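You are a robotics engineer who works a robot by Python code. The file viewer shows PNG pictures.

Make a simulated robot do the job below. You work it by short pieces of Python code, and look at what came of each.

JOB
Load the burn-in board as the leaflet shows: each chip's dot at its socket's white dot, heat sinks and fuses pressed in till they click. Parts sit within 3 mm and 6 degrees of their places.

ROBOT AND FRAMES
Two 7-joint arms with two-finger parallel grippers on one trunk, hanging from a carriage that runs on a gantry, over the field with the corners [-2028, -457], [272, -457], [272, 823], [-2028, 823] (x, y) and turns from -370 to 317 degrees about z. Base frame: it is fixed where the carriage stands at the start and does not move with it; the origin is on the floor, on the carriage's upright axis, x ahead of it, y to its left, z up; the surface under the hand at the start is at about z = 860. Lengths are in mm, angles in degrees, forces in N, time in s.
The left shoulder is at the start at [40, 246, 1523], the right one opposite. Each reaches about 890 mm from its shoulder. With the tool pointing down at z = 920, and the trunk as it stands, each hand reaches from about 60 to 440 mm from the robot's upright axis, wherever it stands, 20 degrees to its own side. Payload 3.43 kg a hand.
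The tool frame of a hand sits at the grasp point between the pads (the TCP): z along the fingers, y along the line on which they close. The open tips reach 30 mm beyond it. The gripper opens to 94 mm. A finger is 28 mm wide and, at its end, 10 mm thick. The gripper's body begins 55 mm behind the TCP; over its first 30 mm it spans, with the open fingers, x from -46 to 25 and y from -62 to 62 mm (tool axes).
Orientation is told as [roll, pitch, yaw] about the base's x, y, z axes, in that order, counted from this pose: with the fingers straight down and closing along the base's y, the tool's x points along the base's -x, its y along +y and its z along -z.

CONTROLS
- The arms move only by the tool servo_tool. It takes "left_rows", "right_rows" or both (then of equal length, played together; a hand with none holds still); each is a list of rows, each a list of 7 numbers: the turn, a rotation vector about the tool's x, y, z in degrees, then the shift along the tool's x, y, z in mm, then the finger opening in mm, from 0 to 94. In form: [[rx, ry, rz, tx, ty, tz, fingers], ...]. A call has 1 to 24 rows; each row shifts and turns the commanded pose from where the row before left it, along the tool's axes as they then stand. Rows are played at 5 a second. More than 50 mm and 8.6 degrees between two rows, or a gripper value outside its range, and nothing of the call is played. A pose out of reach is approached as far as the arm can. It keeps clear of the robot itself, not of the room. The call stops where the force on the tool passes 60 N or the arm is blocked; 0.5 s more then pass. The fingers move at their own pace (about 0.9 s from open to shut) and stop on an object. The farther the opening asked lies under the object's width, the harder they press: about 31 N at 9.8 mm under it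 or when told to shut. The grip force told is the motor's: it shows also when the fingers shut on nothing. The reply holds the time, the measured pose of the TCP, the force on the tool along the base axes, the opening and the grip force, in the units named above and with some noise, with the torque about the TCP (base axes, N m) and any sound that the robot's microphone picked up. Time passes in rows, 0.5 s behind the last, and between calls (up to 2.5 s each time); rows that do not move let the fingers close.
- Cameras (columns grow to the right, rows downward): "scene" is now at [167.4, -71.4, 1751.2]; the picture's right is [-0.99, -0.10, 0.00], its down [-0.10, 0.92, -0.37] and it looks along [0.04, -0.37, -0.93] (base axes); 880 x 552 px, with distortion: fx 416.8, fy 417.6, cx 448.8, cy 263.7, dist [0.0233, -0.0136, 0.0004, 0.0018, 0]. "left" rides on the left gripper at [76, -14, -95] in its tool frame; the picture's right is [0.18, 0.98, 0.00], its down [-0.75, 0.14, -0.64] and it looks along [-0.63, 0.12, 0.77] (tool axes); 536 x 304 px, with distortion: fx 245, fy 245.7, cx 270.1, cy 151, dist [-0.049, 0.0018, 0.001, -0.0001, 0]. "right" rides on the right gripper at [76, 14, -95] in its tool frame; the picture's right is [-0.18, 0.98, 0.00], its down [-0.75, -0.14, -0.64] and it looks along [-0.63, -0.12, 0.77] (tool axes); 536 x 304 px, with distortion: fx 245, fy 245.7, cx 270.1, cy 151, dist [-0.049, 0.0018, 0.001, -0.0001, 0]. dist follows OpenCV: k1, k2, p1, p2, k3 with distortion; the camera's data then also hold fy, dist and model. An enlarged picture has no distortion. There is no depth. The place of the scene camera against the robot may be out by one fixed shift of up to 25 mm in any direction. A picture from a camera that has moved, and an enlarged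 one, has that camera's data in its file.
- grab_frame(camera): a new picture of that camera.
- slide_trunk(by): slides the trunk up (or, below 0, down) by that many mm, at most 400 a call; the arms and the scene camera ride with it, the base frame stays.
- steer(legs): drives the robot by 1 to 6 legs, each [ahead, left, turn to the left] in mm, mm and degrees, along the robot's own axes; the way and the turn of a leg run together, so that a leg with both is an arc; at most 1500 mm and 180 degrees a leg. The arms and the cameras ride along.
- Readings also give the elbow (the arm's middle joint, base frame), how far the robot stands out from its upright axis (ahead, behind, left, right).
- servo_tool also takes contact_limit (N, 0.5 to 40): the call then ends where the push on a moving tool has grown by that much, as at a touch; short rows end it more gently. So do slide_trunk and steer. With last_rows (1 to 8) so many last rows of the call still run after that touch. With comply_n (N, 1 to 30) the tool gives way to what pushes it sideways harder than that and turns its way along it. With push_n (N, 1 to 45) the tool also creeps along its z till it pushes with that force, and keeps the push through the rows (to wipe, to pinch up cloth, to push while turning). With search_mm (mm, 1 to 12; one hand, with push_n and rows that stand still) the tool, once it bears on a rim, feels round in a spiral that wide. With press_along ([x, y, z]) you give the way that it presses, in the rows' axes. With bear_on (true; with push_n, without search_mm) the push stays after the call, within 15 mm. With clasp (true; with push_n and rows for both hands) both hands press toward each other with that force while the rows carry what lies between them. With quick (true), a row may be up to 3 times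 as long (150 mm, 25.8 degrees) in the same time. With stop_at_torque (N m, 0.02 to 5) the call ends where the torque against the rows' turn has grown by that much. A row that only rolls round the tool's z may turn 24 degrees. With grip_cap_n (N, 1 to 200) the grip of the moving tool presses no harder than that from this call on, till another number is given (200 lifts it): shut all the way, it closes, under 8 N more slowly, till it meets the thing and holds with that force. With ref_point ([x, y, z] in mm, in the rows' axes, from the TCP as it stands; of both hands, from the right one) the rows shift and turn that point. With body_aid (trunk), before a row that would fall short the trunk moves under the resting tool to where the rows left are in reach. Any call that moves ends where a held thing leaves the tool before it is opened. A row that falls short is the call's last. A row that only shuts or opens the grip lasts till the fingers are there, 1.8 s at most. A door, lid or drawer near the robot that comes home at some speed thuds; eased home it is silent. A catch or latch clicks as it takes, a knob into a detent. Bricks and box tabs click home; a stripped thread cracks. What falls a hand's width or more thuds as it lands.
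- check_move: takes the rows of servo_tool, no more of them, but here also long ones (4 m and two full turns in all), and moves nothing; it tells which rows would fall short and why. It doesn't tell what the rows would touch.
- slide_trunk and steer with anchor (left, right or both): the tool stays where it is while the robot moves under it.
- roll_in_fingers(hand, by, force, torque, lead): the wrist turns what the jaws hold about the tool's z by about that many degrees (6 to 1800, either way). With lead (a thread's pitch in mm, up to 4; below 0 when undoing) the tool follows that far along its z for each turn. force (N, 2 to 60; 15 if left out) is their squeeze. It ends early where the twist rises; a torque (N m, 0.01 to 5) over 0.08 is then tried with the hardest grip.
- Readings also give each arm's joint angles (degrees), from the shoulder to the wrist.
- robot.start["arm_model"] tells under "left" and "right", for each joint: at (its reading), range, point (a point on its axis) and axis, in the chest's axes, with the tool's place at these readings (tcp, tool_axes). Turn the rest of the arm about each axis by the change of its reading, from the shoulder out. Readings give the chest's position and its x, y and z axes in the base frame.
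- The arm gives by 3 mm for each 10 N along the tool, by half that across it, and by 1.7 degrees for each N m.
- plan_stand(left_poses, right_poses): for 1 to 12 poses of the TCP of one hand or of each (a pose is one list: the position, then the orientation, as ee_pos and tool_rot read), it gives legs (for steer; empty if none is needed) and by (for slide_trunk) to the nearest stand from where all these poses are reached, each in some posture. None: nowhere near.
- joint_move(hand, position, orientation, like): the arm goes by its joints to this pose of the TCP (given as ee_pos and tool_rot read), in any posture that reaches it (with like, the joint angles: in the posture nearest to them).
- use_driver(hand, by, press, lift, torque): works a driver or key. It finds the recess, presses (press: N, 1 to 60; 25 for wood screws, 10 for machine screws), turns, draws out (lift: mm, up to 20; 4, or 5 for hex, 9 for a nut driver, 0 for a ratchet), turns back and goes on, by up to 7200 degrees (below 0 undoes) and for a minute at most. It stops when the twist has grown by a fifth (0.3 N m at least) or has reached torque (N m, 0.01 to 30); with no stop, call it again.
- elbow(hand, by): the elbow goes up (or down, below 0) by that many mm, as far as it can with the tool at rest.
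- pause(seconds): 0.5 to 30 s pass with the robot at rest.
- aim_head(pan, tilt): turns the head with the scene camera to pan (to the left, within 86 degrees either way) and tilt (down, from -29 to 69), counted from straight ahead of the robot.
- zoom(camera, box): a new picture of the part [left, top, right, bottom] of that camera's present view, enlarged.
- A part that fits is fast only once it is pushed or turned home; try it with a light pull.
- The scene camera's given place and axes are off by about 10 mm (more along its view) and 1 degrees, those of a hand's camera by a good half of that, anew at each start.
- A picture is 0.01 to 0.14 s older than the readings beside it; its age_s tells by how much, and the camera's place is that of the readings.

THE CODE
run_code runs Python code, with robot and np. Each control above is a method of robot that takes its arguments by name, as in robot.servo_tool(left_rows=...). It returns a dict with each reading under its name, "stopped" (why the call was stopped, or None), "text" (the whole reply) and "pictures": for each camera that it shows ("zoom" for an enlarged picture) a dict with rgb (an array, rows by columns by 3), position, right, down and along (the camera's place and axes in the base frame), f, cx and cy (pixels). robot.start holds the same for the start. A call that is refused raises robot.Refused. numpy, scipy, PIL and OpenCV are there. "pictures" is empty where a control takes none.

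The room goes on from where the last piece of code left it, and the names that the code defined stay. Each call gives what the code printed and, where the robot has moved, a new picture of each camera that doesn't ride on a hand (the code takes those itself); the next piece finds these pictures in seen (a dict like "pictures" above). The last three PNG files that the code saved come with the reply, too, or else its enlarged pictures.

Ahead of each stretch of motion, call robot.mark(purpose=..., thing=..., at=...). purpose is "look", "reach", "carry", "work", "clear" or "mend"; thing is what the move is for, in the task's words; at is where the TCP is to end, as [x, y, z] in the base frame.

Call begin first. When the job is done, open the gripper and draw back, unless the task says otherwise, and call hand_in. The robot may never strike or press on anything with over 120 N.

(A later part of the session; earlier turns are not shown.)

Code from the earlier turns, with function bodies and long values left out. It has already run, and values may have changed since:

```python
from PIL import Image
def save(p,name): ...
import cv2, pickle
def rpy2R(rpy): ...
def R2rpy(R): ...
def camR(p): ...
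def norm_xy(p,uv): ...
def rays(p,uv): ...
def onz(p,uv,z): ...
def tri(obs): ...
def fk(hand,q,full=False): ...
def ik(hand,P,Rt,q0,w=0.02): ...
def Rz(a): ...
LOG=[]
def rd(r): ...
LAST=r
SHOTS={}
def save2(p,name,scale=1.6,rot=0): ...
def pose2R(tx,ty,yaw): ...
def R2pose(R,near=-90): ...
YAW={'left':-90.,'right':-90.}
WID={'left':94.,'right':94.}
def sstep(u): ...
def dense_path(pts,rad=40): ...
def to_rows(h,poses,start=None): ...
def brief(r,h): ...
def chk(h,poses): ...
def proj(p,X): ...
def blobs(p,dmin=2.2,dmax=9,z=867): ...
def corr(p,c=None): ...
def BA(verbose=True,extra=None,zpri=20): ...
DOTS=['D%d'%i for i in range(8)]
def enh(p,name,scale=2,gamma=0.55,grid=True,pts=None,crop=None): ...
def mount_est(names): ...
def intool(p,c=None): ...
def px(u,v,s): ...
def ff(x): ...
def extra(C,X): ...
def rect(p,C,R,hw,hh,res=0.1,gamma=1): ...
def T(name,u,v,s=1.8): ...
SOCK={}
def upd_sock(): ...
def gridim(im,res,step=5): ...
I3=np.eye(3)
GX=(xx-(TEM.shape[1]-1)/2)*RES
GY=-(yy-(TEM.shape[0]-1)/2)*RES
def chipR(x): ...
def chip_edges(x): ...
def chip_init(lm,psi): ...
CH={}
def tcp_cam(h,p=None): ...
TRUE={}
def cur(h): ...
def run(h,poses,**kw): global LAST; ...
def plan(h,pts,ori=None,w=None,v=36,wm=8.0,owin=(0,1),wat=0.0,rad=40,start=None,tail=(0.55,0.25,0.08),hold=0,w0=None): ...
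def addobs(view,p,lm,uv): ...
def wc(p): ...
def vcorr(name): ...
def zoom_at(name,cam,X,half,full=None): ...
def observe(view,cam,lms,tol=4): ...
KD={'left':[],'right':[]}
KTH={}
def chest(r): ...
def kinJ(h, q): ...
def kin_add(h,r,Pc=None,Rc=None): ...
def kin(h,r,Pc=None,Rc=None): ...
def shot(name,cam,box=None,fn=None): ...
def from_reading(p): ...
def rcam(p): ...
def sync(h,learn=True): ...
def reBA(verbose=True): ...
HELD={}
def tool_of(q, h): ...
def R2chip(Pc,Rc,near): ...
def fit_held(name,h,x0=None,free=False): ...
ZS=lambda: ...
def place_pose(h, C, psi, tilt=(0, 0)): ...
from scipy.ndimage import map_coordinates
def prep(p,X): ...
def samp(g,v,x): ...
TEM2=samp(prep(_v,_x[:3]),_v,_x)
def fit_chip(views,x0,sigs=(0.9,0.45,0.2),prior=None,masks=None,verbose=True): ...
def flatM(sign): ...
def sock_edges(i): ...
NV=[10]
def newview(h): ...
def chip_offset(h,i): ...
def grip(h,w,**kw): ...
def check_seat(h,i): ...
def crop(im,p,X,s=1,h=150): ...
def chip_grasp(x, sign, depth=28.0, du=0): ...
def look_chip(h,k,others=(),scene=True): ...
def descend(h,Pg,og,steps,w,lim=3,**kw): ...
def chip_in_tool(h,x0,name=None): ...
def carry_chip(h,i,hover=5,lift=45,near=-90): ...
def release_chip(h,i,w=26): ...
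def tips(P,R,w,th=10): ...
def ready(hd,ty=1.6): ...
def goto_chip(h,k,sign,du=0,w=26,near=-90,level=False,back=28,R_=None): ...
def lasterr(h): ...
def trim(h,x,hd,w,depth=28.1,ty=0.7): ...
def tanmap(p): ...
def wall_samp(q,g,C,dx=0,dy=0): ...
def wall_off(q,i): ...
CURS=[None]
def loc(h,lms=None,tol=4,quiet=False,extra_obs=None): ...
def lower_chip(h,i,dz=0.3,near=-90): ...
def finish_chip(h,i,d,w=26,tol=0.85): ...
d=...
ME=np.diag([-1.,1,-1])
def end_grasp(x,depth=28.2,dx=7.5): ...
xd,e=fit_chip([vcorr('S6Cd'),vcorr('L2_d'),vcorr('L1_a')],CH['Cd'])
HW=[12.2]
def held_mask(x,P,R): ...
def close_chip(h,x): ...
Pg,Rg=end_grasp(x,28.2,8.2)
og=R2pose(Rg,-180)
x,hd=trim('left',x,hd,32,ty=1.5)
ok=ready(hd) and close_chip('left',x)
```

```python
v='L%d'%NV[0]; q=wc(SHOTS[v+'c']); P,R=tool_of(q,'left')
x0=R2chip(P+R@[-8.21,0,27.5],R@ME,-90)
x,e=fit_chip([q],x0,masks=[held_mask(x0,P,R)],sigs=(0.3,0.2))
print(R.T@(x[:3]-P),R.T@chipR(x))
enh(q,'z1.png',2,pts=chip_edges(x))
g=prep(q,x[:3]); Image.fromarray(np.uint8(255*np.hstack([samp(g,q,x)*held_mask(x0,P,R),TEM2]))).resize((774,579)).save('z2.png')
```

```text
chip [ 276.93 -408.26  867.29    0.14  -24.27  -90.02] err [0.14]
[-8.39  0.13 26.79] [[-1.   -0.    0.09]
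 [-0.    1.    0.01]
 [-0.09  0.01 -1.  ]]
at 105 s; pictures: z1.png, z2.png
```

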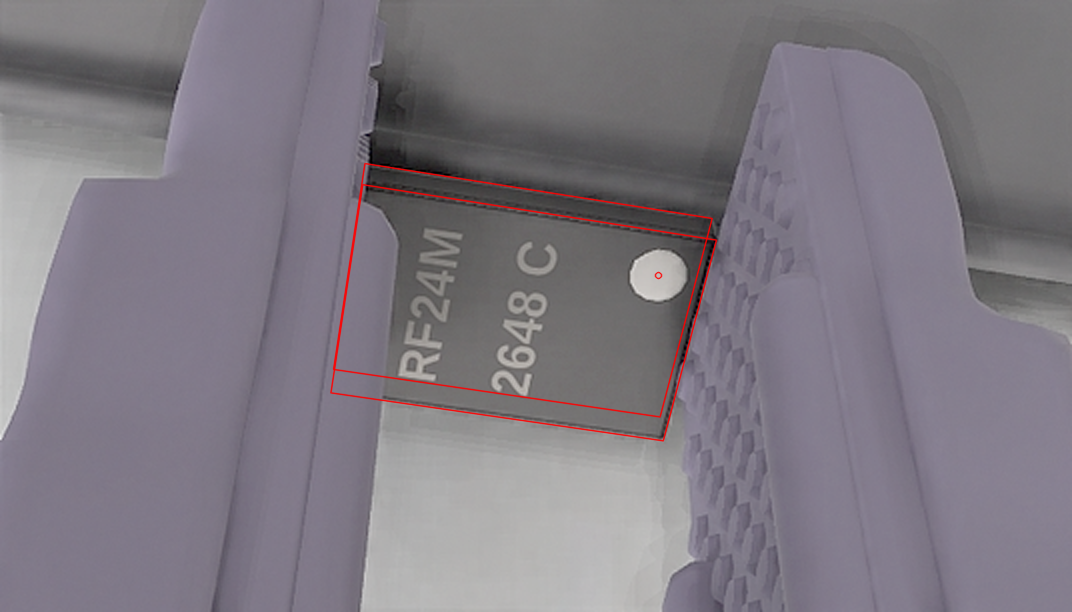

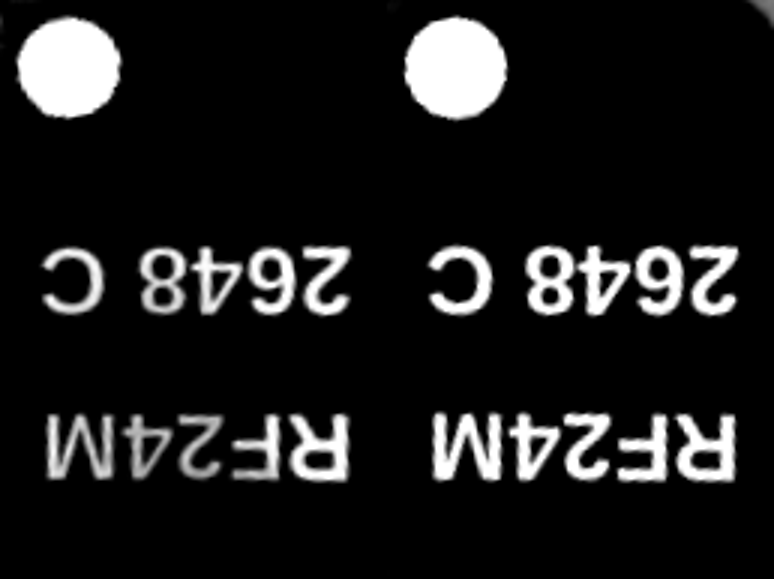

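```python
HELD['left']=(R.T@(x[:3]-P),R.T@chipR(x))
def fit_held(name,h,x0=None,free=False):
    q=wc(SHOTS[name]); P,R=tool_of(q,h)
    if x0 is None: t,M=HELD[h]; x0=R2chip(P+R@t,R@M,0)
    x,e=fit_chip([q],x0,prior=(x0,np.array([9,9,.5,5,5,30])),masks=[held_mask(x0,P,R)],sigs=(0.3,0.2))
    t,M=R.T@(x[:3]-P),R.T@chipR(x); print('in tool',t,'normal',M[:,2],'u',M[:,1]); return x,(t,M)
CURS[0]=None
d=carry_chip('left',0,hover=5,near=-180)
```

```text
t=107.5 left pos=[165.6, -308.1, 921.2] rot=[0.6, 5.4, 180.0] F=[0.0, 0.0, 0.9] M=[-0.02, -0.01, 0.03] w=24.4 g=11.2 q=[-2, 14, -28, 92, -56, -83, -4] stop=None {"left joints allow a turn about the tool's z of": [260.0, -290.0]}
   true [ 165.42 -307.85  921.18] [  -0.55   -5.4  -180.05] err [-0.7   1.4   0.26] [ 0.12  0.01 -0.13]
L62 ['D0'] res 0.1 shift [-0.37  0.09  0.12] -> [ 165.05 -307.76  921.3 ]
chip [ 159.4  -308.26  893.47    0.01    0.04  -90.15] err [0.14]
in tool [-8.61  0.15 27.02] normal [ 0.09  0.01 -1.  ] u [-0.    1.    0.01]
offset to socket 0 [-1.28  1.54  5.12  0.01  0.06 -0.15]
at 107 s; pictures: scene, z2.png
```

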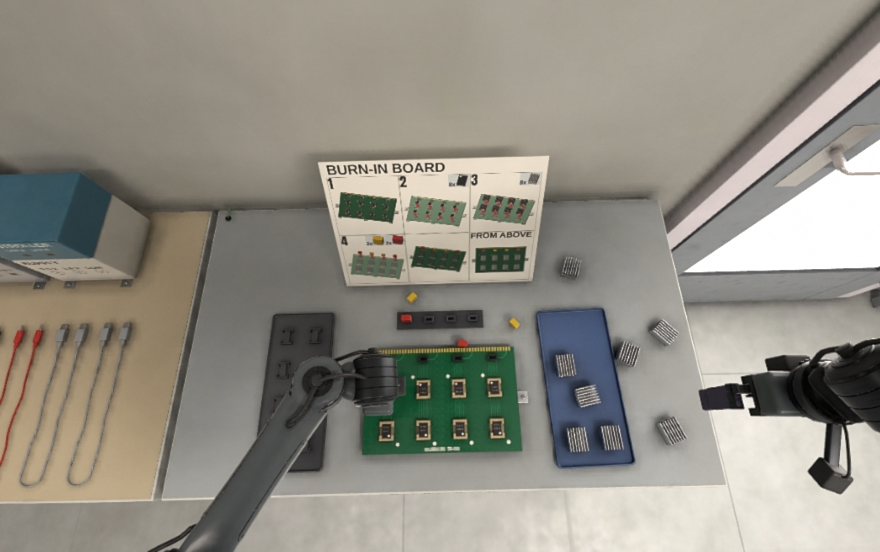

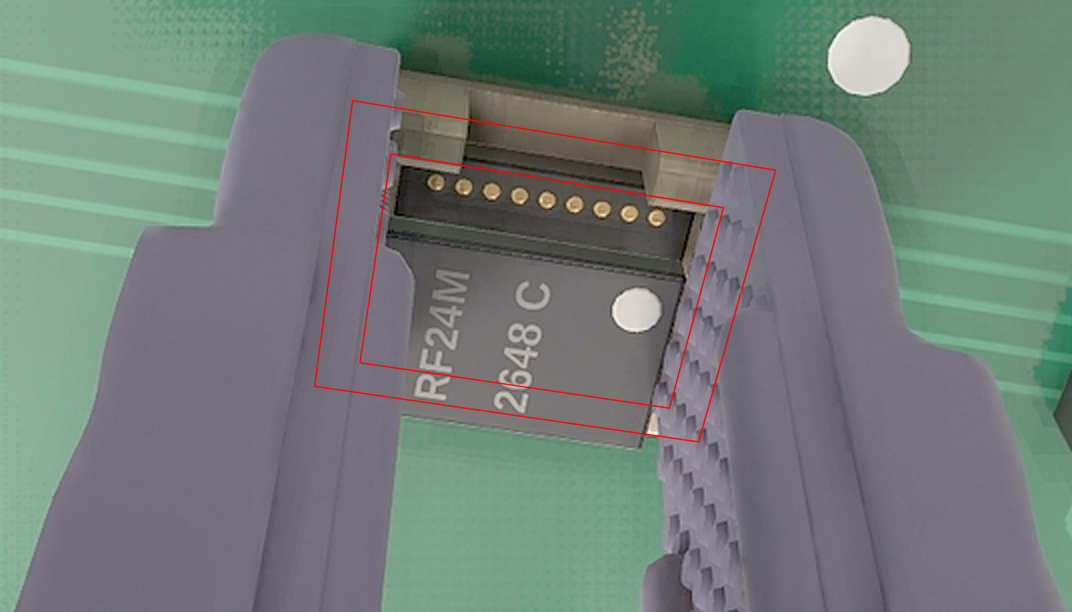

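```python
d=lower_chip('left',0,dz=1.0,near=-180)
d[2]-=0.6
ok=finish_chip('left',0,d,w=33)
```

```text
t=108.3 left pos=[167.4, -312.9, 919.0] rot=[0.5, 5.4, -180.0] F=[-0.1, -0.5, 0.4] M=[0.0, -0.02, 0.01] w=24.4 g=11.8 q=[-1, 14, -28, 91, -55, -82, -5] stop=None {"left joints allow a turn about the tool's z of": [260.0, -290.0]}
   true [ 167.03 -310.97  918.2 ] [  -0.51   -5.43 -180.06] err [ 0.9  -2.04  1.02] [ 0.03  0.01 -0.16]
L63 ['D0'] res 0.2 shift [-0.66 -0.22  0.34] -> [ 166.37 -311.19  918.53]
offset to socket 0 [ 0.04 -1.87  2.36  0.04  0.04 -0.16]
t=108.7 left pos=[167.1, -311.0, 917.0] rot=[0.6, 5.4, -179.9] F=[-0.7, 0.2, 2.0] M=[0.04, 0.07, 0.05] w=24.4 g=11.7 q=[-1, 14, -29, 91, -55, -82, -4] stop=None {"left joints allow a turn about the tool's z of": [260.0, -280.0]}
   true [ 167.06 -310.71  917.32] [  -0.58   -5.42 -179.93] err [ 0.73 -1.02  0.04] [-0.06 -0.02  0.13]
L64 ['D0'] res 0.3 shift [-0.97  0.61  0.26] -> [ 166.09 -310.1   917.58]
offset to socket 0 [-0.24 -0.82  1.4  -0.02  0.06 -0.05]
t=109.7 left pos=[166.7, -309.5, 915.2] rot=[0.6, 5.3, -179.9] F=[-0.1, -0.5, 0.9] M=[-0.09, 0.0, 0.05] w=34.8 g=4.4 q=[-1, 14, -29, 91, -54, -81, -4] stop=None {'left_mean force': [-0.11, -0.76, 1.14], 'right_mean force': [0.32, 0.05, -0.07], "left joints allow a turn about the tool's z of": [260.0, -280.0]}
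   true [ 166.96 -309.39  916.1 ] [  -0.63   -5.34 -179.98] err [ 0.86  0.71 -1.48] [-0.06  0.04 -0.03]
L65 ['D0'] res 0.2 shift [-0.64  0.22  0.2 ] -> [ 166.32 -309.17  916.3 ]
chip [ 160.44 -309.62  884.57   -0.26   -0.4   -89.9 ] err [0.05]
seat 0 [ 0.14  0.09  0.5  -0.26 -0.4   0.1 ]
at 110 s; pictures: scene, z3.png, z1.png
```

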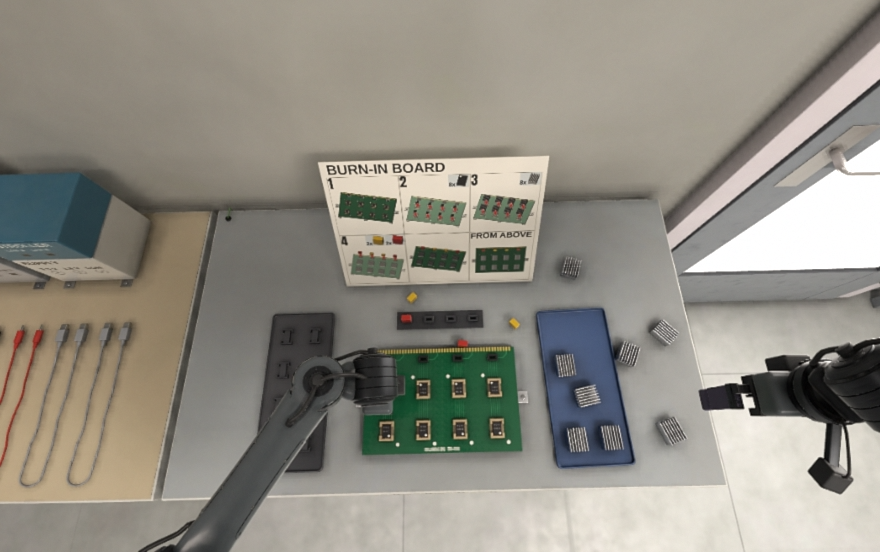

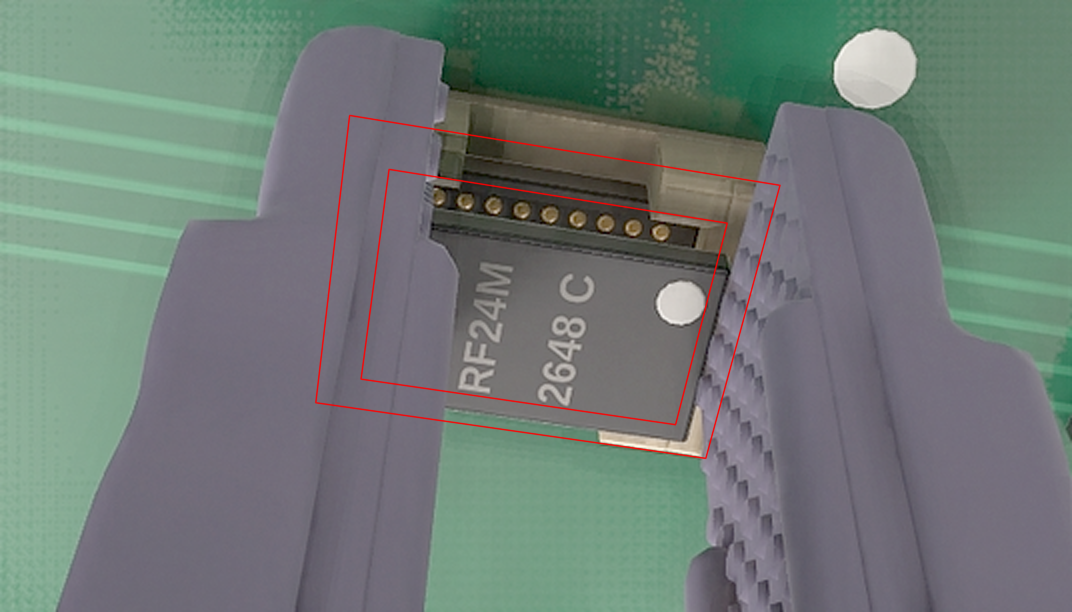

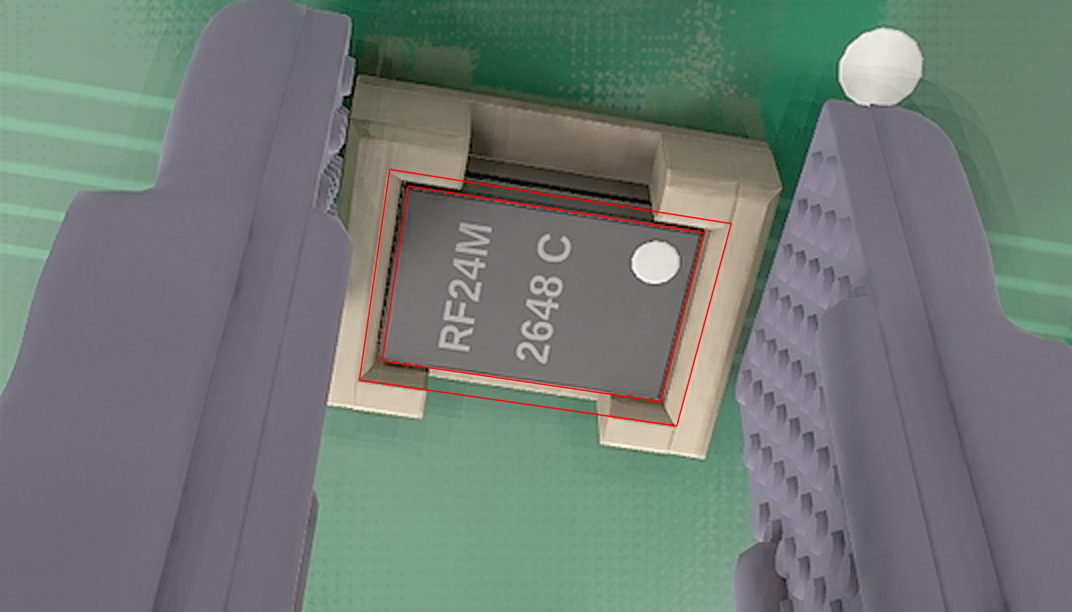

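```python
HPX=[(571,267),(665,332),(628,353),(565,365),(586,395),(577,439),(611,437),(672,430)]
SF=wc(shot('S7','scene')); HX=[onz(SF,uv,878)[0] for uv in HPX]; print(np.array(HX))
ims=[]
for i,X in enumerate(HX):
    p=zoom_at('S7h%d'%i,'scene',X,40,SF); q=wc(p); ims.append(crop(enh(q,None,1,0.8),q,X,1,130))
Image.fromarray(np.vstack([np.hstack(ims[:4]),np.hstack(ims[4:])])).resize((1456,728),Image.LANCZOS).save('z1.png')
ims=[gridim(rect(vcorr(n),np.r_[HX[0][:2],z],I3,27,27,0.12,0.7),0.12) for z in (876,882) for n in ('L1f1','S7h0','R1_d')]
Image.fromarray(np.vstack([np.hstack(ims[:3]),np.hstack(ims[3:])])).save('z2.png')
```

```text
[[-244.98 -564.99  878.  ]
 [-421.11 -413.37  878.  ]
 [-336.41 -371.67  878.  ]
 [-203.98 -350.4   878.  ]
 [-238.04 -290.9   878.  ]
 [-208.72 -210.73  878.  ]
 [-274.28 -213.02  878.  ]
 [-393.03 -223.26  878.  ]]
at 110 s; pictures: z1.png, z2.png
```

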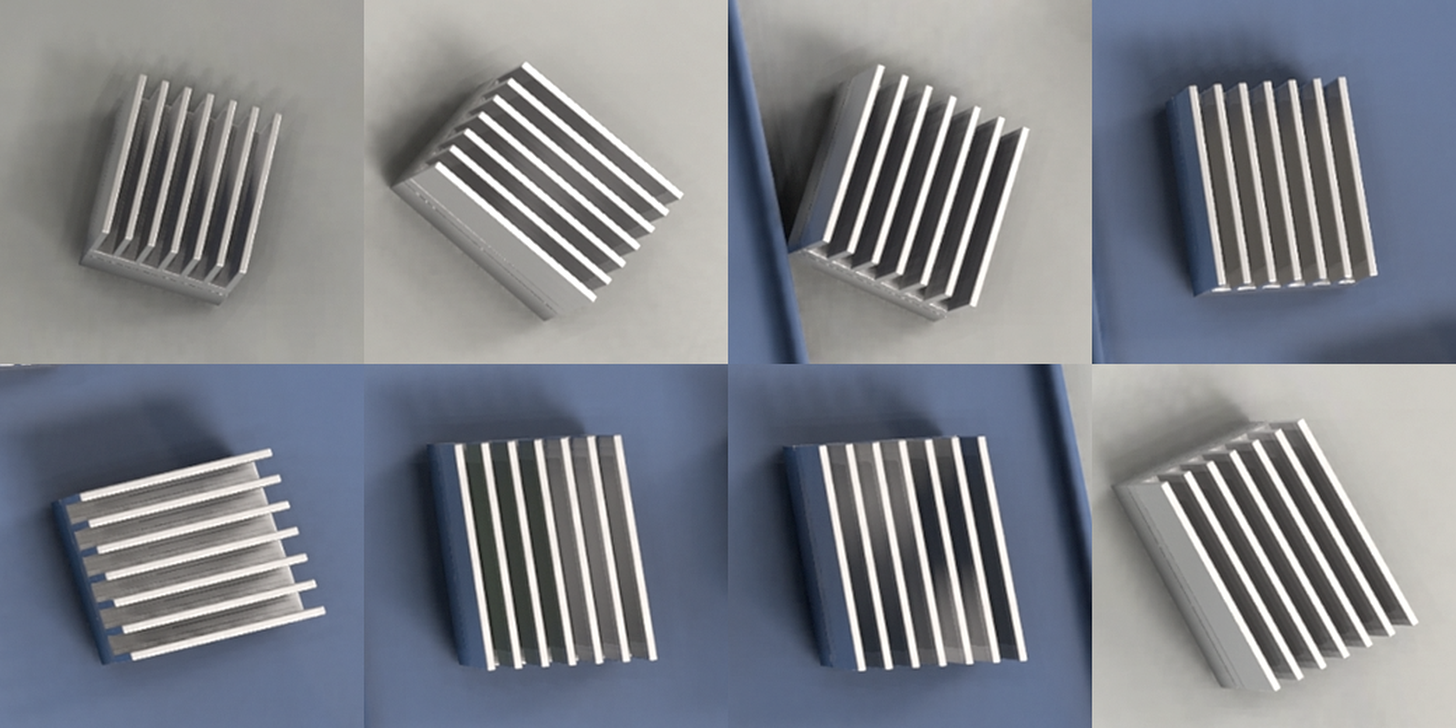

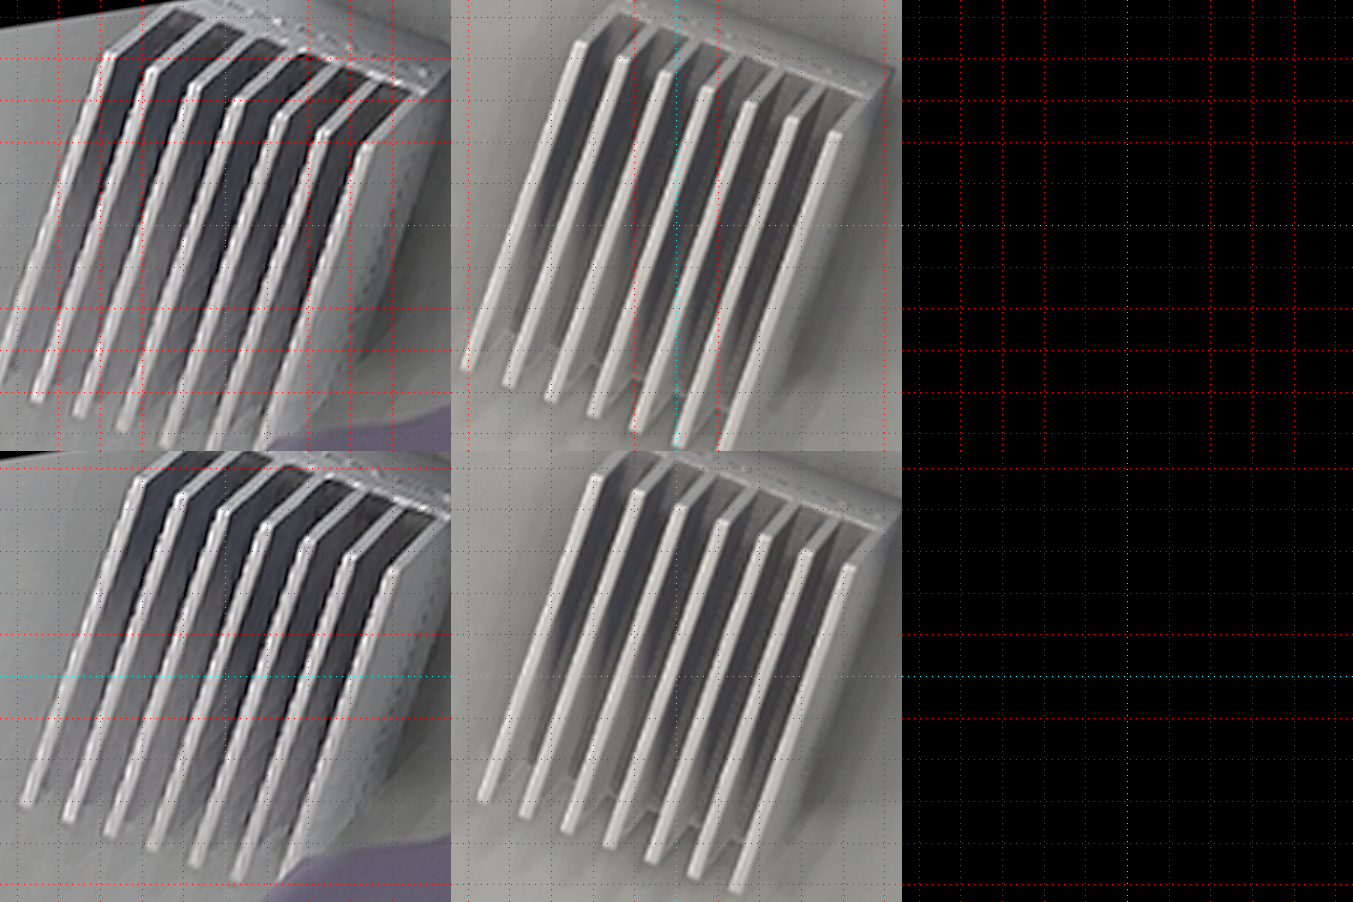

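```python
def run2(pl,pr,**kw):
    global LAST
    n=max(len(pl),len(pr)); pl=pl+[pl[-1]]*(n-len(pl)); pr=pr+[pr[-1]]*(n-len(pr))
    r=robot.servo_tool(left_rows=to_rows('left',pl),right_rows=to_rows('right',pr),**kw); LAST=r
    for h,ps in (('left',pl),('right',pr)):
        sync(h); LOG.append(dict(rd(r),hand=h,true=TRUE[h],tgt=ps[-1])); YAW[h]=R2pose(TRUE[h][1],ps[-1][1][2])[2]; WID[h]=ps[-1][2]
        brief(r,h); P,R,o=cur(h); print('   true',P,o,'err',P-ps[-1][0],o-ps[-1][1])
    return r
HSW,HSL,HSH,PITCH,FT=33.7,41.5,24.0,5.4,1.35
def hs_top(x): return chipR(x)
def tophat(p,X):
    g=cv2.GaussianBlur(p['rgb'].astype(np.float32).mean(2),(0,0),0.7); s=p['f']/((np.array(X)-p['position'])@p['along']); k=int(2.4*s)|1
    return g-cv2.morphologyEx(g,cv2.MORPH_OPEN,cv2.getStructuringElement(cv2.MORPH_ELLIPSE,(k,k)))
def hs_coarse(q,X,z,rng=9,psis=np.arange(0,180,2.)):
    t=tophat(q,X); res=0.25; xs=np.arange(-40,40.01,res); GXh,GYh=np.meshgrid(xs,xs)
    uv=proj(q,np.c_[X[0]+GXh.ravel(),X[1]+GYh.ravel(),np.full(GXh.size,z)]); im=np.float32(np.minimum(map_coordinates(t,[uv[:,1],uv[:,0]],order=1).reshape(GXh.shape),70))
    m=int(rng/res); best=None
    for ps in psis:
        a=np.radians(ps); U=GXh*np.cos(a)+GYh*np.sin(a); V=GXh*np.sin(a)-GYh*np.cos(a)
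        T=np.float32((np.abs(U)<HSL/2)&(np.abs(V)<HSW/2)&(np.abs((V/PITCH+.5)%1-.5)*PITCH<FT/2))[m:-m,m:-m]
        c=cv2.matchTemplate(im,cv2.GaussianBlur(T,(0,0),1),cv2.TM_CCOEFF_NORMED); j,i=np.unravel_index(c.argmax(),c.shape)
        if best is None or c.max()>best[0]: best=(c.max(),np.array([X[0]+(i-m)*res,X[1]+(j-m)*res,z,0,0,ps]))
    return best[1],best[0]
HS={}
for i,X in enumerate(HX):
    z=884+(3.2 if i in(3,4,5,6) else 0); q=vcorr('S7h%d'%i); X2=onz(q,proj(q,X),z)[0]
    HS[i],sc=hs_coarse(q,X2,z); print(i,HS[i],round(sc,2))
P,R,o=cur('left')
pl=plan('left',[P-R[:,2]*55,[330,-320,1010]],ori=[0,0,-120],owin=(.15,1),v=30,rad=45)
x=HS[5]; tgt=np.array([x[0],x[1],975])
pr=plan('right',[tgt+[0,0,35],tgt],ori=[0,0,x[5]-180],w=48,v=32,wat=.2)
print(len(pl),len(pr)); chk('left',pl); chk('right',pr)
robot.mark(purpose='reach',thing='heat sink',at=[float(x[0]),float(x[1]),902.])
r=run2(pl,pr)
shot('R70','right',fn='r.png'); NV[0]=70
enh(shot('R70f','right',[180,75,350,172]),'z1.png',2)
enh(zoom_at('R70h','right',x[:3],45),'z2.png',2)
```

```text
0 [-245.39 -564.49  884.      0.      0.     70.  ] 0.94
1 [-420.83 -412.65  884.      0.      0.    132.  ] 0.93
2 [-337.2  -370.48  884.      0.      0.     64.  ] 0.94
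3 [-203.35 -349.68  887.2     0.      0.     92.  ] 0.91
4 [-238.8  -288.81  887.2     0.      0.     12.  ] 0.91
5 [-207.53 -210.22  887.2     0.      0.     92.  ] 0.92
6 [-273.41 -212.24  887.2     0.      0.     92.  ] 0.92
7 [-392.69 -222.08  884.      0.      0.    110.  ] 0.9
12 11
every row is in reach
right hand would fall short: row 5, 6, 7, 8, 9, 10 (row 5: joint 1, 2 at its end (1 is at the shoulder); short by 21.0 mm and 0.0 degrees; another posture of the arm reaches the last pose; with body_aid the robot looks for a place from which the rows are in reach)
t=110.6 left pos=[163.8, -309.0, 933.3] rot=[0.9, 5.2, -179.4] F=[0.2, -0.1, -0.3] M=[-0.02, 0.01, -0.01] w=33.2 g=0.1 q=[-3, 12, -25, 93, -59, -85, -4] stop=stopped in row 3 (left hand): the held thing left the tool; the commanded pose is now the measured one {"left joints allow a turn about the tool's z of": [260.0, -310.0], "right joints allow a turn about the tool's z of": [40.0, -310.0], 'stopped in row 3 (left hand)': 'the held thing left the tool; the commanded pose is now the measured one'}
   true [ 164.51 -309.99  932.26] [  -0.77   -5.19 -179.53] err [-165.49   10.01  -77.74] [ -0.77  -5.19 -59.53]
t=110.6 right pos=[-378.5, -261.8, 1136.1] rot=[-0.1, 0.2, -91.8] F=[0.1, 0.8, 0.3] M=[-0.03, -0.01, 0.0] w=73.1 g=0.1 q=[-40, 102, 8, 127, -58, -12, 129] stop=stopped in row 3 (left hand): the held thing left the tool; the commanded pose is now the measured one {"left joints allow a turn about the tool's z of": [260.0, -310.0], "right joints allow a turn about the tool's z of": [40.0, -310.0], 'stopped in row 3 (left hand)': 'the held thing left the tool; the commanded pose is now the measured one'}
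   true [-378.45 -261.89 1135.55] [  0.16   0.02 -91.81] err [-170.92  -51.67  160.55] [ 0.16  0.02 -3.81]
Traceback (most recent call last):
  File "code63", line 38, in <module>
    enh(zoom_at('R70h','right',x[:3],45),'z2.png',2)
    ~~~^^^^^^^^^^^^^^^^^^^^^^^^^^^^^^^^^^^^^^^^^^^^^
  File "code17", line 3, in enh
    im=(255*(p['rgb']/255.)**gamma).astype(np.uint8)
             ~^^^^^^^
TypeError: 'NoneType' object is not subscriptable
at 111 s; pictures: scene, r.png, z1.png
```

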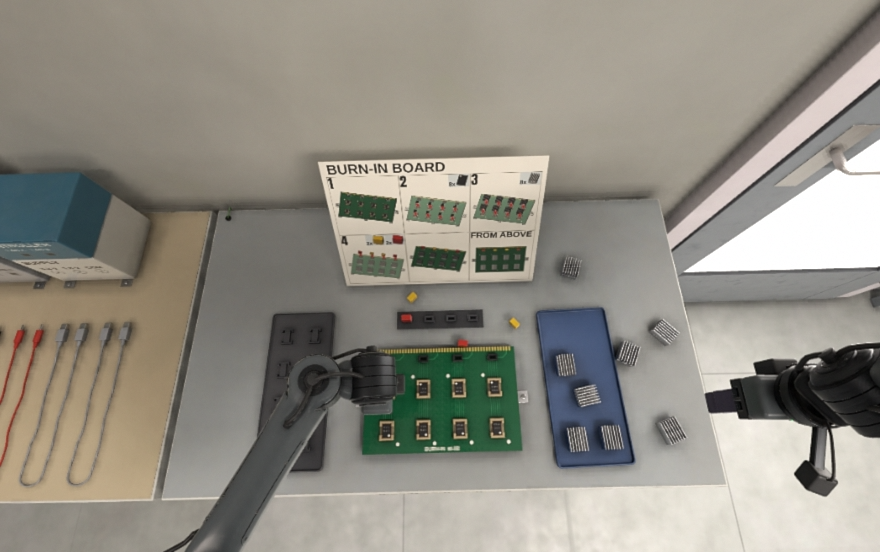

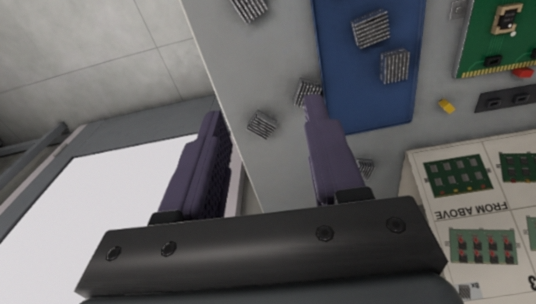

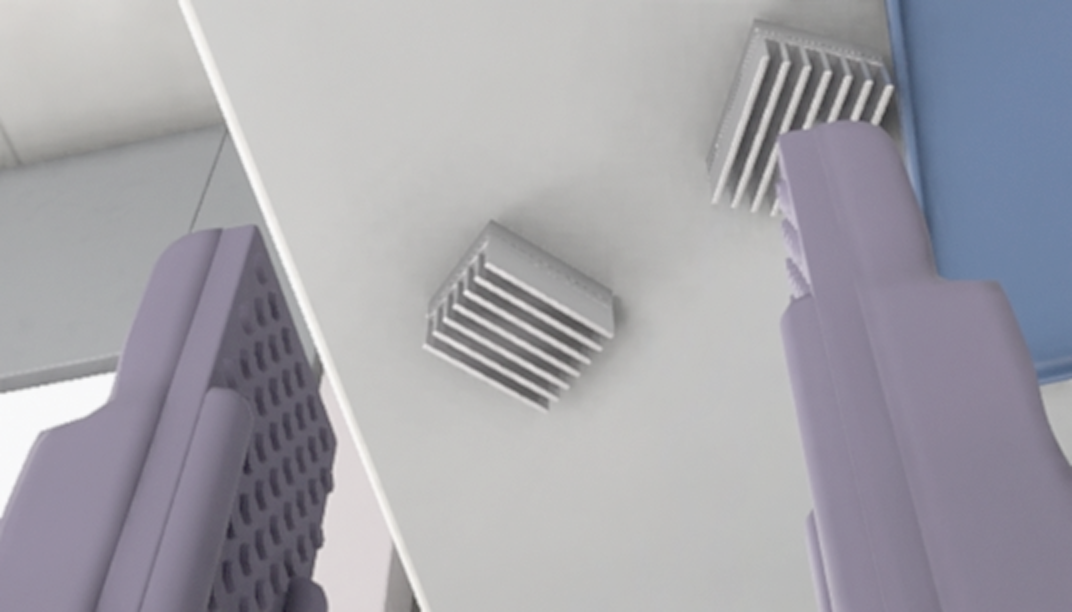

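```python
for h in ('left','right'):
    if np.abs(KD[h][-1][2]-LAST[h+'_joint angles']).max()<1e-6: KD[h].pop()
    A=np.vstack([d[0] for d in KD[h]]); b=np.concatenate([d[1] for d in KD[h]]); KTH[h]=np.linalg.solve(A.T@A+np.eye(A.shape[1]),A.T@b)
print(tcp_cam('left')[0],tcp_cam('right')[0])
v=newview('left'); shot(v,'left'); zoom_at(v+'c','left',np.r_[SOCK[0][:2],ZS()],42); q=wc(SHOTS[v+'c'])
x,e=fit_chip([q],[SOCK[0][0],SOCK[0][1],884.4,0,0,-90]); enh(q,'z1.png',2,pts=chip_edges(x)[:1])
cp,C=chest(LAST)
for X,yaw in (([-207,-210,990],-88),([-207,-210,902],-88),([160,-310,918],-90),([-245,-564,900],-110),([-420,-412,900],-48),([-239,-289,902],-168)):
    qq,e=ik('right',C.T@(np.array(X)-cp),C.T@pose2R(0,0,yaw),np.array([-10,20,-10,100,-40,-75,60.])); print(X,np.round(qq),round(e,1))
```

```text
[ 165.37 -308.85  930.96] [-378.24 -261.54 1134.73]
chip [ 160.02 -310.9   885.13   -0.43   -0.52  -89.8 ] err [0.05]
[-207, -210, 990] [-32.   7. -13. 121.  44. -88. -33.] 0.0
[-207, -210, 902] [  1.  47. -51. 103. -51. -52. 101.] 0.0
[160, -310, 918] [ 16. -10. -54.  62. -34. -77.  86.] 0.0
[-245, -564, 900] [ 38.   4.  -3.  26. -11. -64.  28.] 0.0
[-420, -412, 900] [ 11.  19.  16.  59. -47. -69. -19.] 0.0
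[-239, -289, 902] [-17.   5.   6.  96. -33. -77. 105.] 0.0
at 111 s; pictures: z1.png
```

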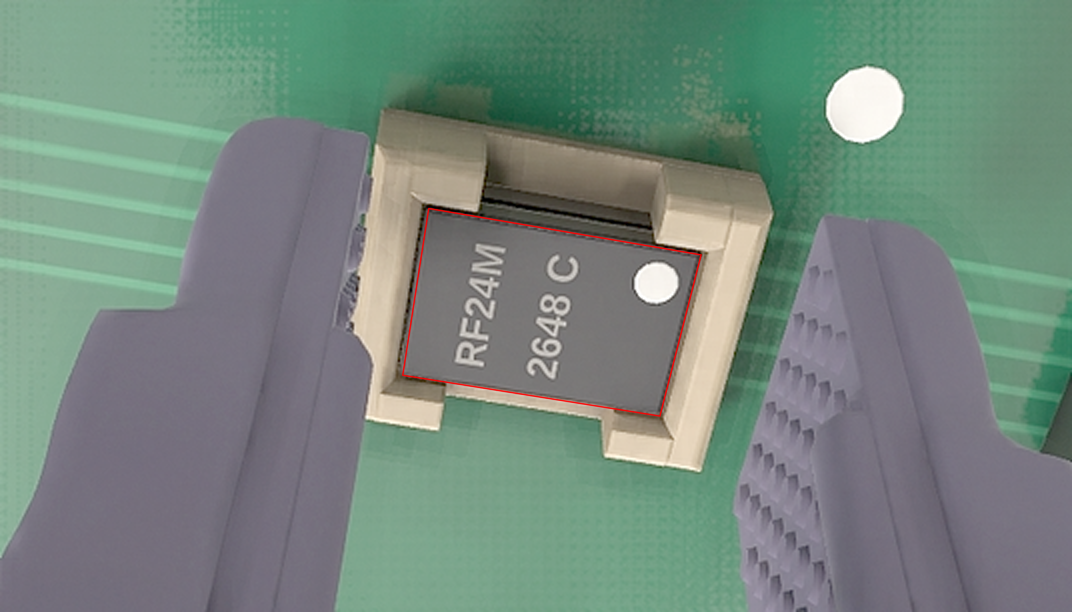

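```python
robot.mark(purpose='clear',thing='chip',at=[330,-320,1010])
P,R,o=cur('left')
r=run('left',plan('left',[P+[0,0,40],[330,-320,1010]],ori=[0,0,-120],owin=(.1,1),v=32,rad=45))
x=HS[5]
qq,e=ik('right',C.T@(np.array([x[0],x[1]-10,990])-cp),C.T@pose2R(0,0,-88),np.array([0,45,-50,115,-55,-65,100.]),w=0.001); print(np.round(qq),e)
robot.mark(purpose='reach',thing='heat sink',at=[float(x[0]),float(x[1]),902.])
r=robot.joint_move(hand='right',position=[float(x[0]),float(x[1]),990.],orientation=[0,0,-88],like=[float(a) for a in qq]); LAST=r; brief(r,'right'); sync('right')
LOG.append(dict(rd(r),hand='right',true=TRUE['right'],tgt=(TRUE['right'][0],None,48)))
v=newview('right'); shot(v,'right',fn='r.png'); print(v,cur('right'))
enh(shot(v+'f','right',[180,75,350,172]),'z1.png',2)
enh(zoom_at(v+'h','right',x[:3],45),'z2.png',2)
```

```text
t=113.3 left pos=[331.3, -318.4, 1009.7] rot=[-0.1, 0.0, -120.3] F=[-0.5, -0.8, 0.5] M=[0.0, 0.01, -0.01] w=33.2 g=0.1 q=[-12, -14, 27, 112, -48, -99, -10] stop=None {"left joints allow a turn about the tool's z of": [0.0, -250.0]}
   true [ 331.44 -318.61 1009.85] [   0.01    0.05 -120.24] err [ 1.44  1.39 -0.15] [ 0.01  0.05 -0.24]
[ 37.  57. -86. 119. -62. -43. 136.] 1.5854369017564218e-05
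t=114.9 right pos=[-390.2, -234.4, 1104.7] rot=[-0.3, 0.2, -99.8] F=[0.1, 0.2, -0.2] M=[-0.03, 0.03, 0.05] w=48.3 g=0.1 q=[-30, 93, -6, 126, -58, -18, 129] stop=stopped (left hand): the arm was blocked (arm near the robot's body); the commanded pose is now the measured one {'stops so far': 1, 'stopped (left hand)': "the arm was blocked (arm near the robot's body); the commanded pose is now the measured one"}
R72 (array([-390.05, -234.59, 1104.44]), array([[ 0.17,  0.99, -0.01],
       [ 0.99, -0.17,  0.  ],
       [ 0.  , -0.01, -1.  ]]), array([  0.26,   0.3 , -99.84]))
Traceback (most recent call last):
  File "code65", line 12, in <module>
    enh(zoom_at(v+'h','right',x[:3],45),'z2.png',2)
    ~~~^^^^^^^^^^^^^^^^^^^^^^^^^^^^^^^^^^^^^^^^^^^^
  File "code17", line 3, in enh
    im=(255*(p['rgb']/255.)**gamma).astype(np.uint8)
             ~^^^^^^^
TypeError: 'NoneType' object is not subscriptable
at 115 s; pictures: scene, r.png, z1.png
```

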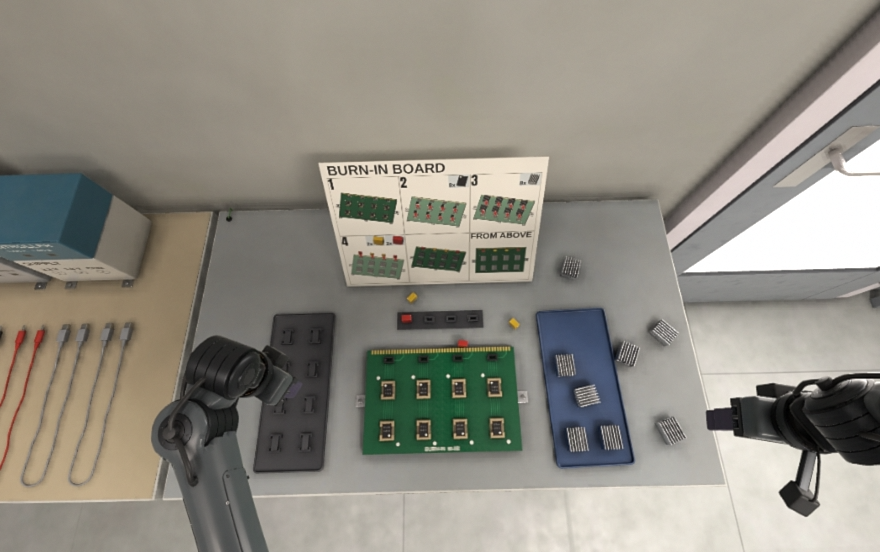

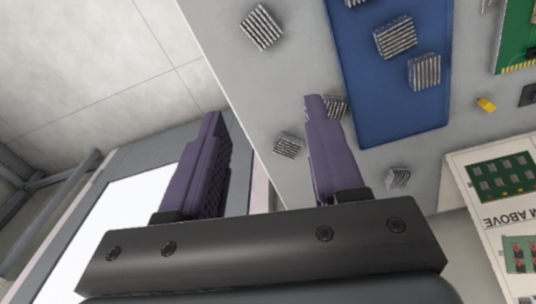

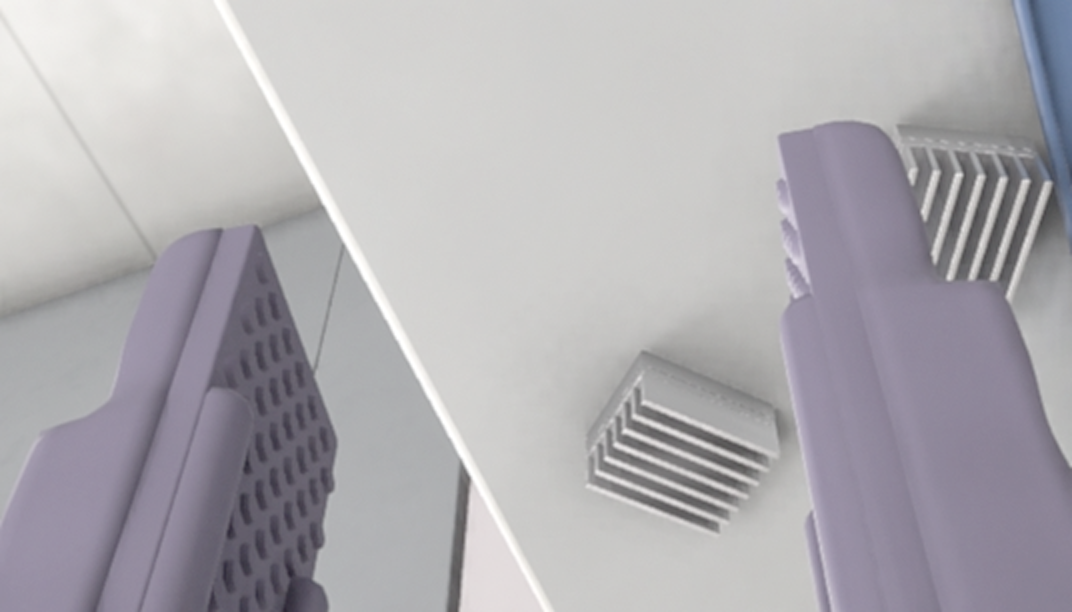

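```python
print(r['text']); print(seen['scene']['position'],seen['scene']['along'],SHOTS['S7']['position'],SHOTS['S7']['along'])
print([ (l['time'],l['left_elbow']) for l in LOG[-8:]])
```

```text
time: 114.9
left_ee_pos: [331.4, -318.2, 1009.8]
left_tool_rot: [0.0, 0.1, -120.3]
left_ft_force: [0.8, 0.4, -1.0]
left_moment: [-0.01, 0.03, -0.02]
left_width: 33.2
left_finger_force: 0.0
left_joint angles: [-11.9, -13.2, 26.9, 112.0, -48.4, -98.2, -9.6]
left_elbow: [226.9, 5.8, 1192.6]
right_ee_pos: [-390.2, -234.4, 1104.7]
right_tool_rot: [-0.3, 0.2, -99.8]
right_ft_force: [0.1, 0.2, -0.2]
right_moment: [-0.03, 0.03, 0.05]
right_width: 48.3
right_finger_force: 0.1
right_joint angles: [-30.1, 92.8, -6.0, 125.7, -58.5, -18.1, 129.4]
right_elbow: [-541.0, -48.5, 1519.7]
trunk travel left (down, up): [-678.0, 103.0]
robot x, y, heading: [43.9, 11.3, -91.5]
stands out: [369.0, 94.0, 371.0, 656.0]
chest position: [44.6, 9.7, 1525.9]
chest axes: [[-0.0293, -0.9996, -0.0005], [0.9996, -0.0293, 0.0003], [-0.0003, -0.0005, 1.0]]
head pan, tilt: [-0.1, 68.8]
stops so far: 1
stopped (left hand): the arm was blocked (arm near the robot's body); the commanded pose is now the measured one
[  37.8 -220.  1752.6] [-0.01 -0.36 -0.93] [  37.6 -220.3 1750. ] [-0.01 -0.36 -0.93]
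[(107.5, [356.5, -56.7, 1186.7]), (108.3, [353.5, -59.6, 1189.4]), (108.7, [355.3, -56.7, 1189.2]), (109.7, [355.9, -60.6, 1193.2]), (110.6, [341.1, -48.8, 1187.5]), (110.6, [341.1, -48.8, 1187.5]), (113.3, [223.2, 5.9, 1188.0]), (114.9, [226.9, 5.8, 1192.6])]
at 115 s; pictures: none, as the robot has not moved
```

```python
robot.mark(purpose='mend',thing='left elbow',at=[331,-318,1010])
r=robot.elbow(hand='left',by=30); LAST=r; brief(r,'left'); print(r['left_elbow'],r['chest position']); sync('left')
if r['left_elbow'][0]>270:
    robot.mark(purpose='reach',thing='heat sink',at=[float(x[0]),float(x[1]),902.])
    r=robot.joint_move(hand='right',position=[float(x[0]),float(x[1]),990.],orientation=[0,0,-88],like=[0,40,-45,118,-55,-65,100]); LAST=r; brief(r,'right'); sync('right'); print(r['right_elbow'],r['chest position'])
    LOG.append(dict(rd(r),hand='right',true=TRUE['right'],tgt=(TRUE['right'][0],None,48)))
    v=newview('right'); shot(v,'right',fn='r.png'); print(v,cur('right')[0])
    p=zoom_at(v+'h','right',x[:3],45)
    if p: enh(p,'z2.png',2)
```

```text
t=117.5 left pos=[331.5, -318.5, 1009.4] rot=[0.2, -0.2, -120.2] F=[0.6, 0.5, 0.1] M=[0.0, 0.0, 0.0] w=33.2 g=0.0 q=[-10, 18, -19, 108, 78, -103, -84] stop=None {'left hand out of reach, approached as far as the arm can': 'row 1', 'stops so far': 1}
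[381.1, -11.4, 1198.1] [45.1, 10.8, 1525.1]
t=119.7 right pos=[-207.2, -210.2, 990.7] rot=[0.0, 0.1, -87.8] F=[0.0, 0.3, 0.0] M=[0.01, -0.02, -0.02] w=48.3 g=0.1 q=[11, 54, -56, 118, -71, -50, 128] stop=None {'stops so far': 1}
[-463.5, -76.4, 1314.3] [44.8, 11.1, 1524.6]
R73 [-207.68 -210.65  990.21]
at 120 s; pictures: scene, r.png, z2.png
```

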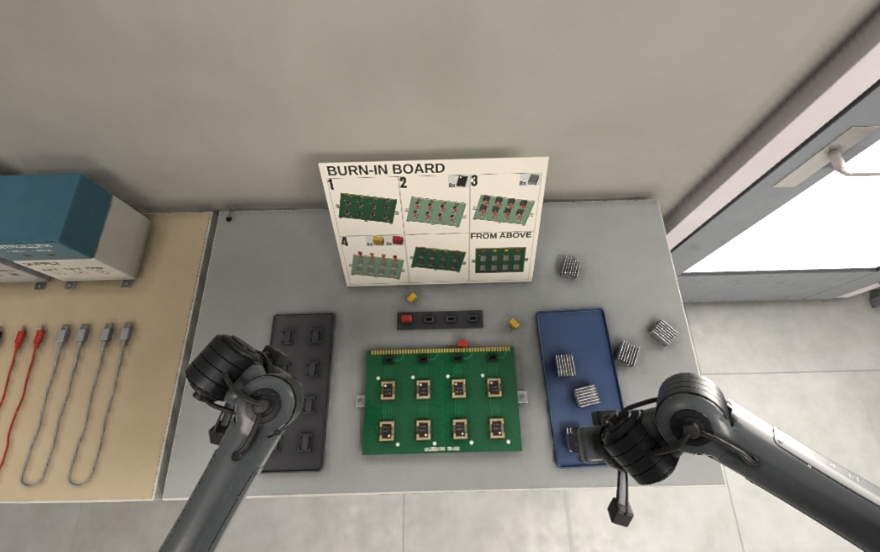

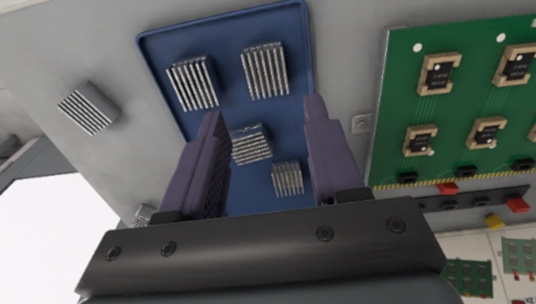

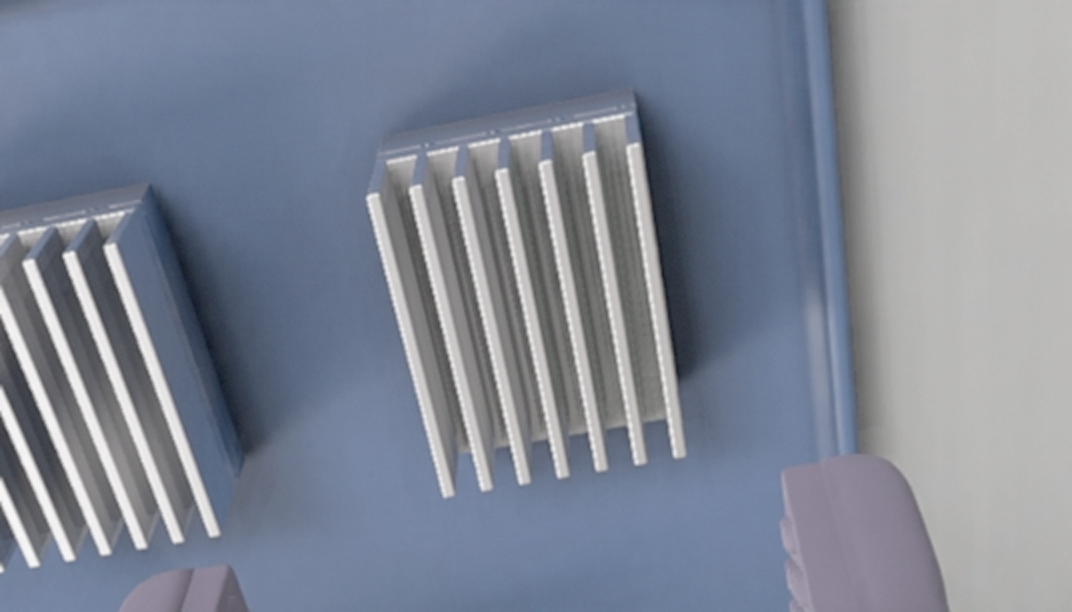

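```python
observe('R73','right',DOTS,tol=9)
enh(SHOTS['R1_e'],'z1.png',2); enh(SHOTS['R1_f'],'z2.png',2)
a=enh(shot('R73f1','right',[190,95,250,135]),None,1.0); b=enh(shot('R73f2','right',[285,80,345,120]),None,1.0)
Image.fromarray(np.hstack([a,b])).save('z3.png'); print(a.shape)
```

```text
R73 [('D6', 2.31), ('D7', 2.67)]
(306, 536, 3)
at 120 s; pictures: z1.png, z2.png, z3.png
```

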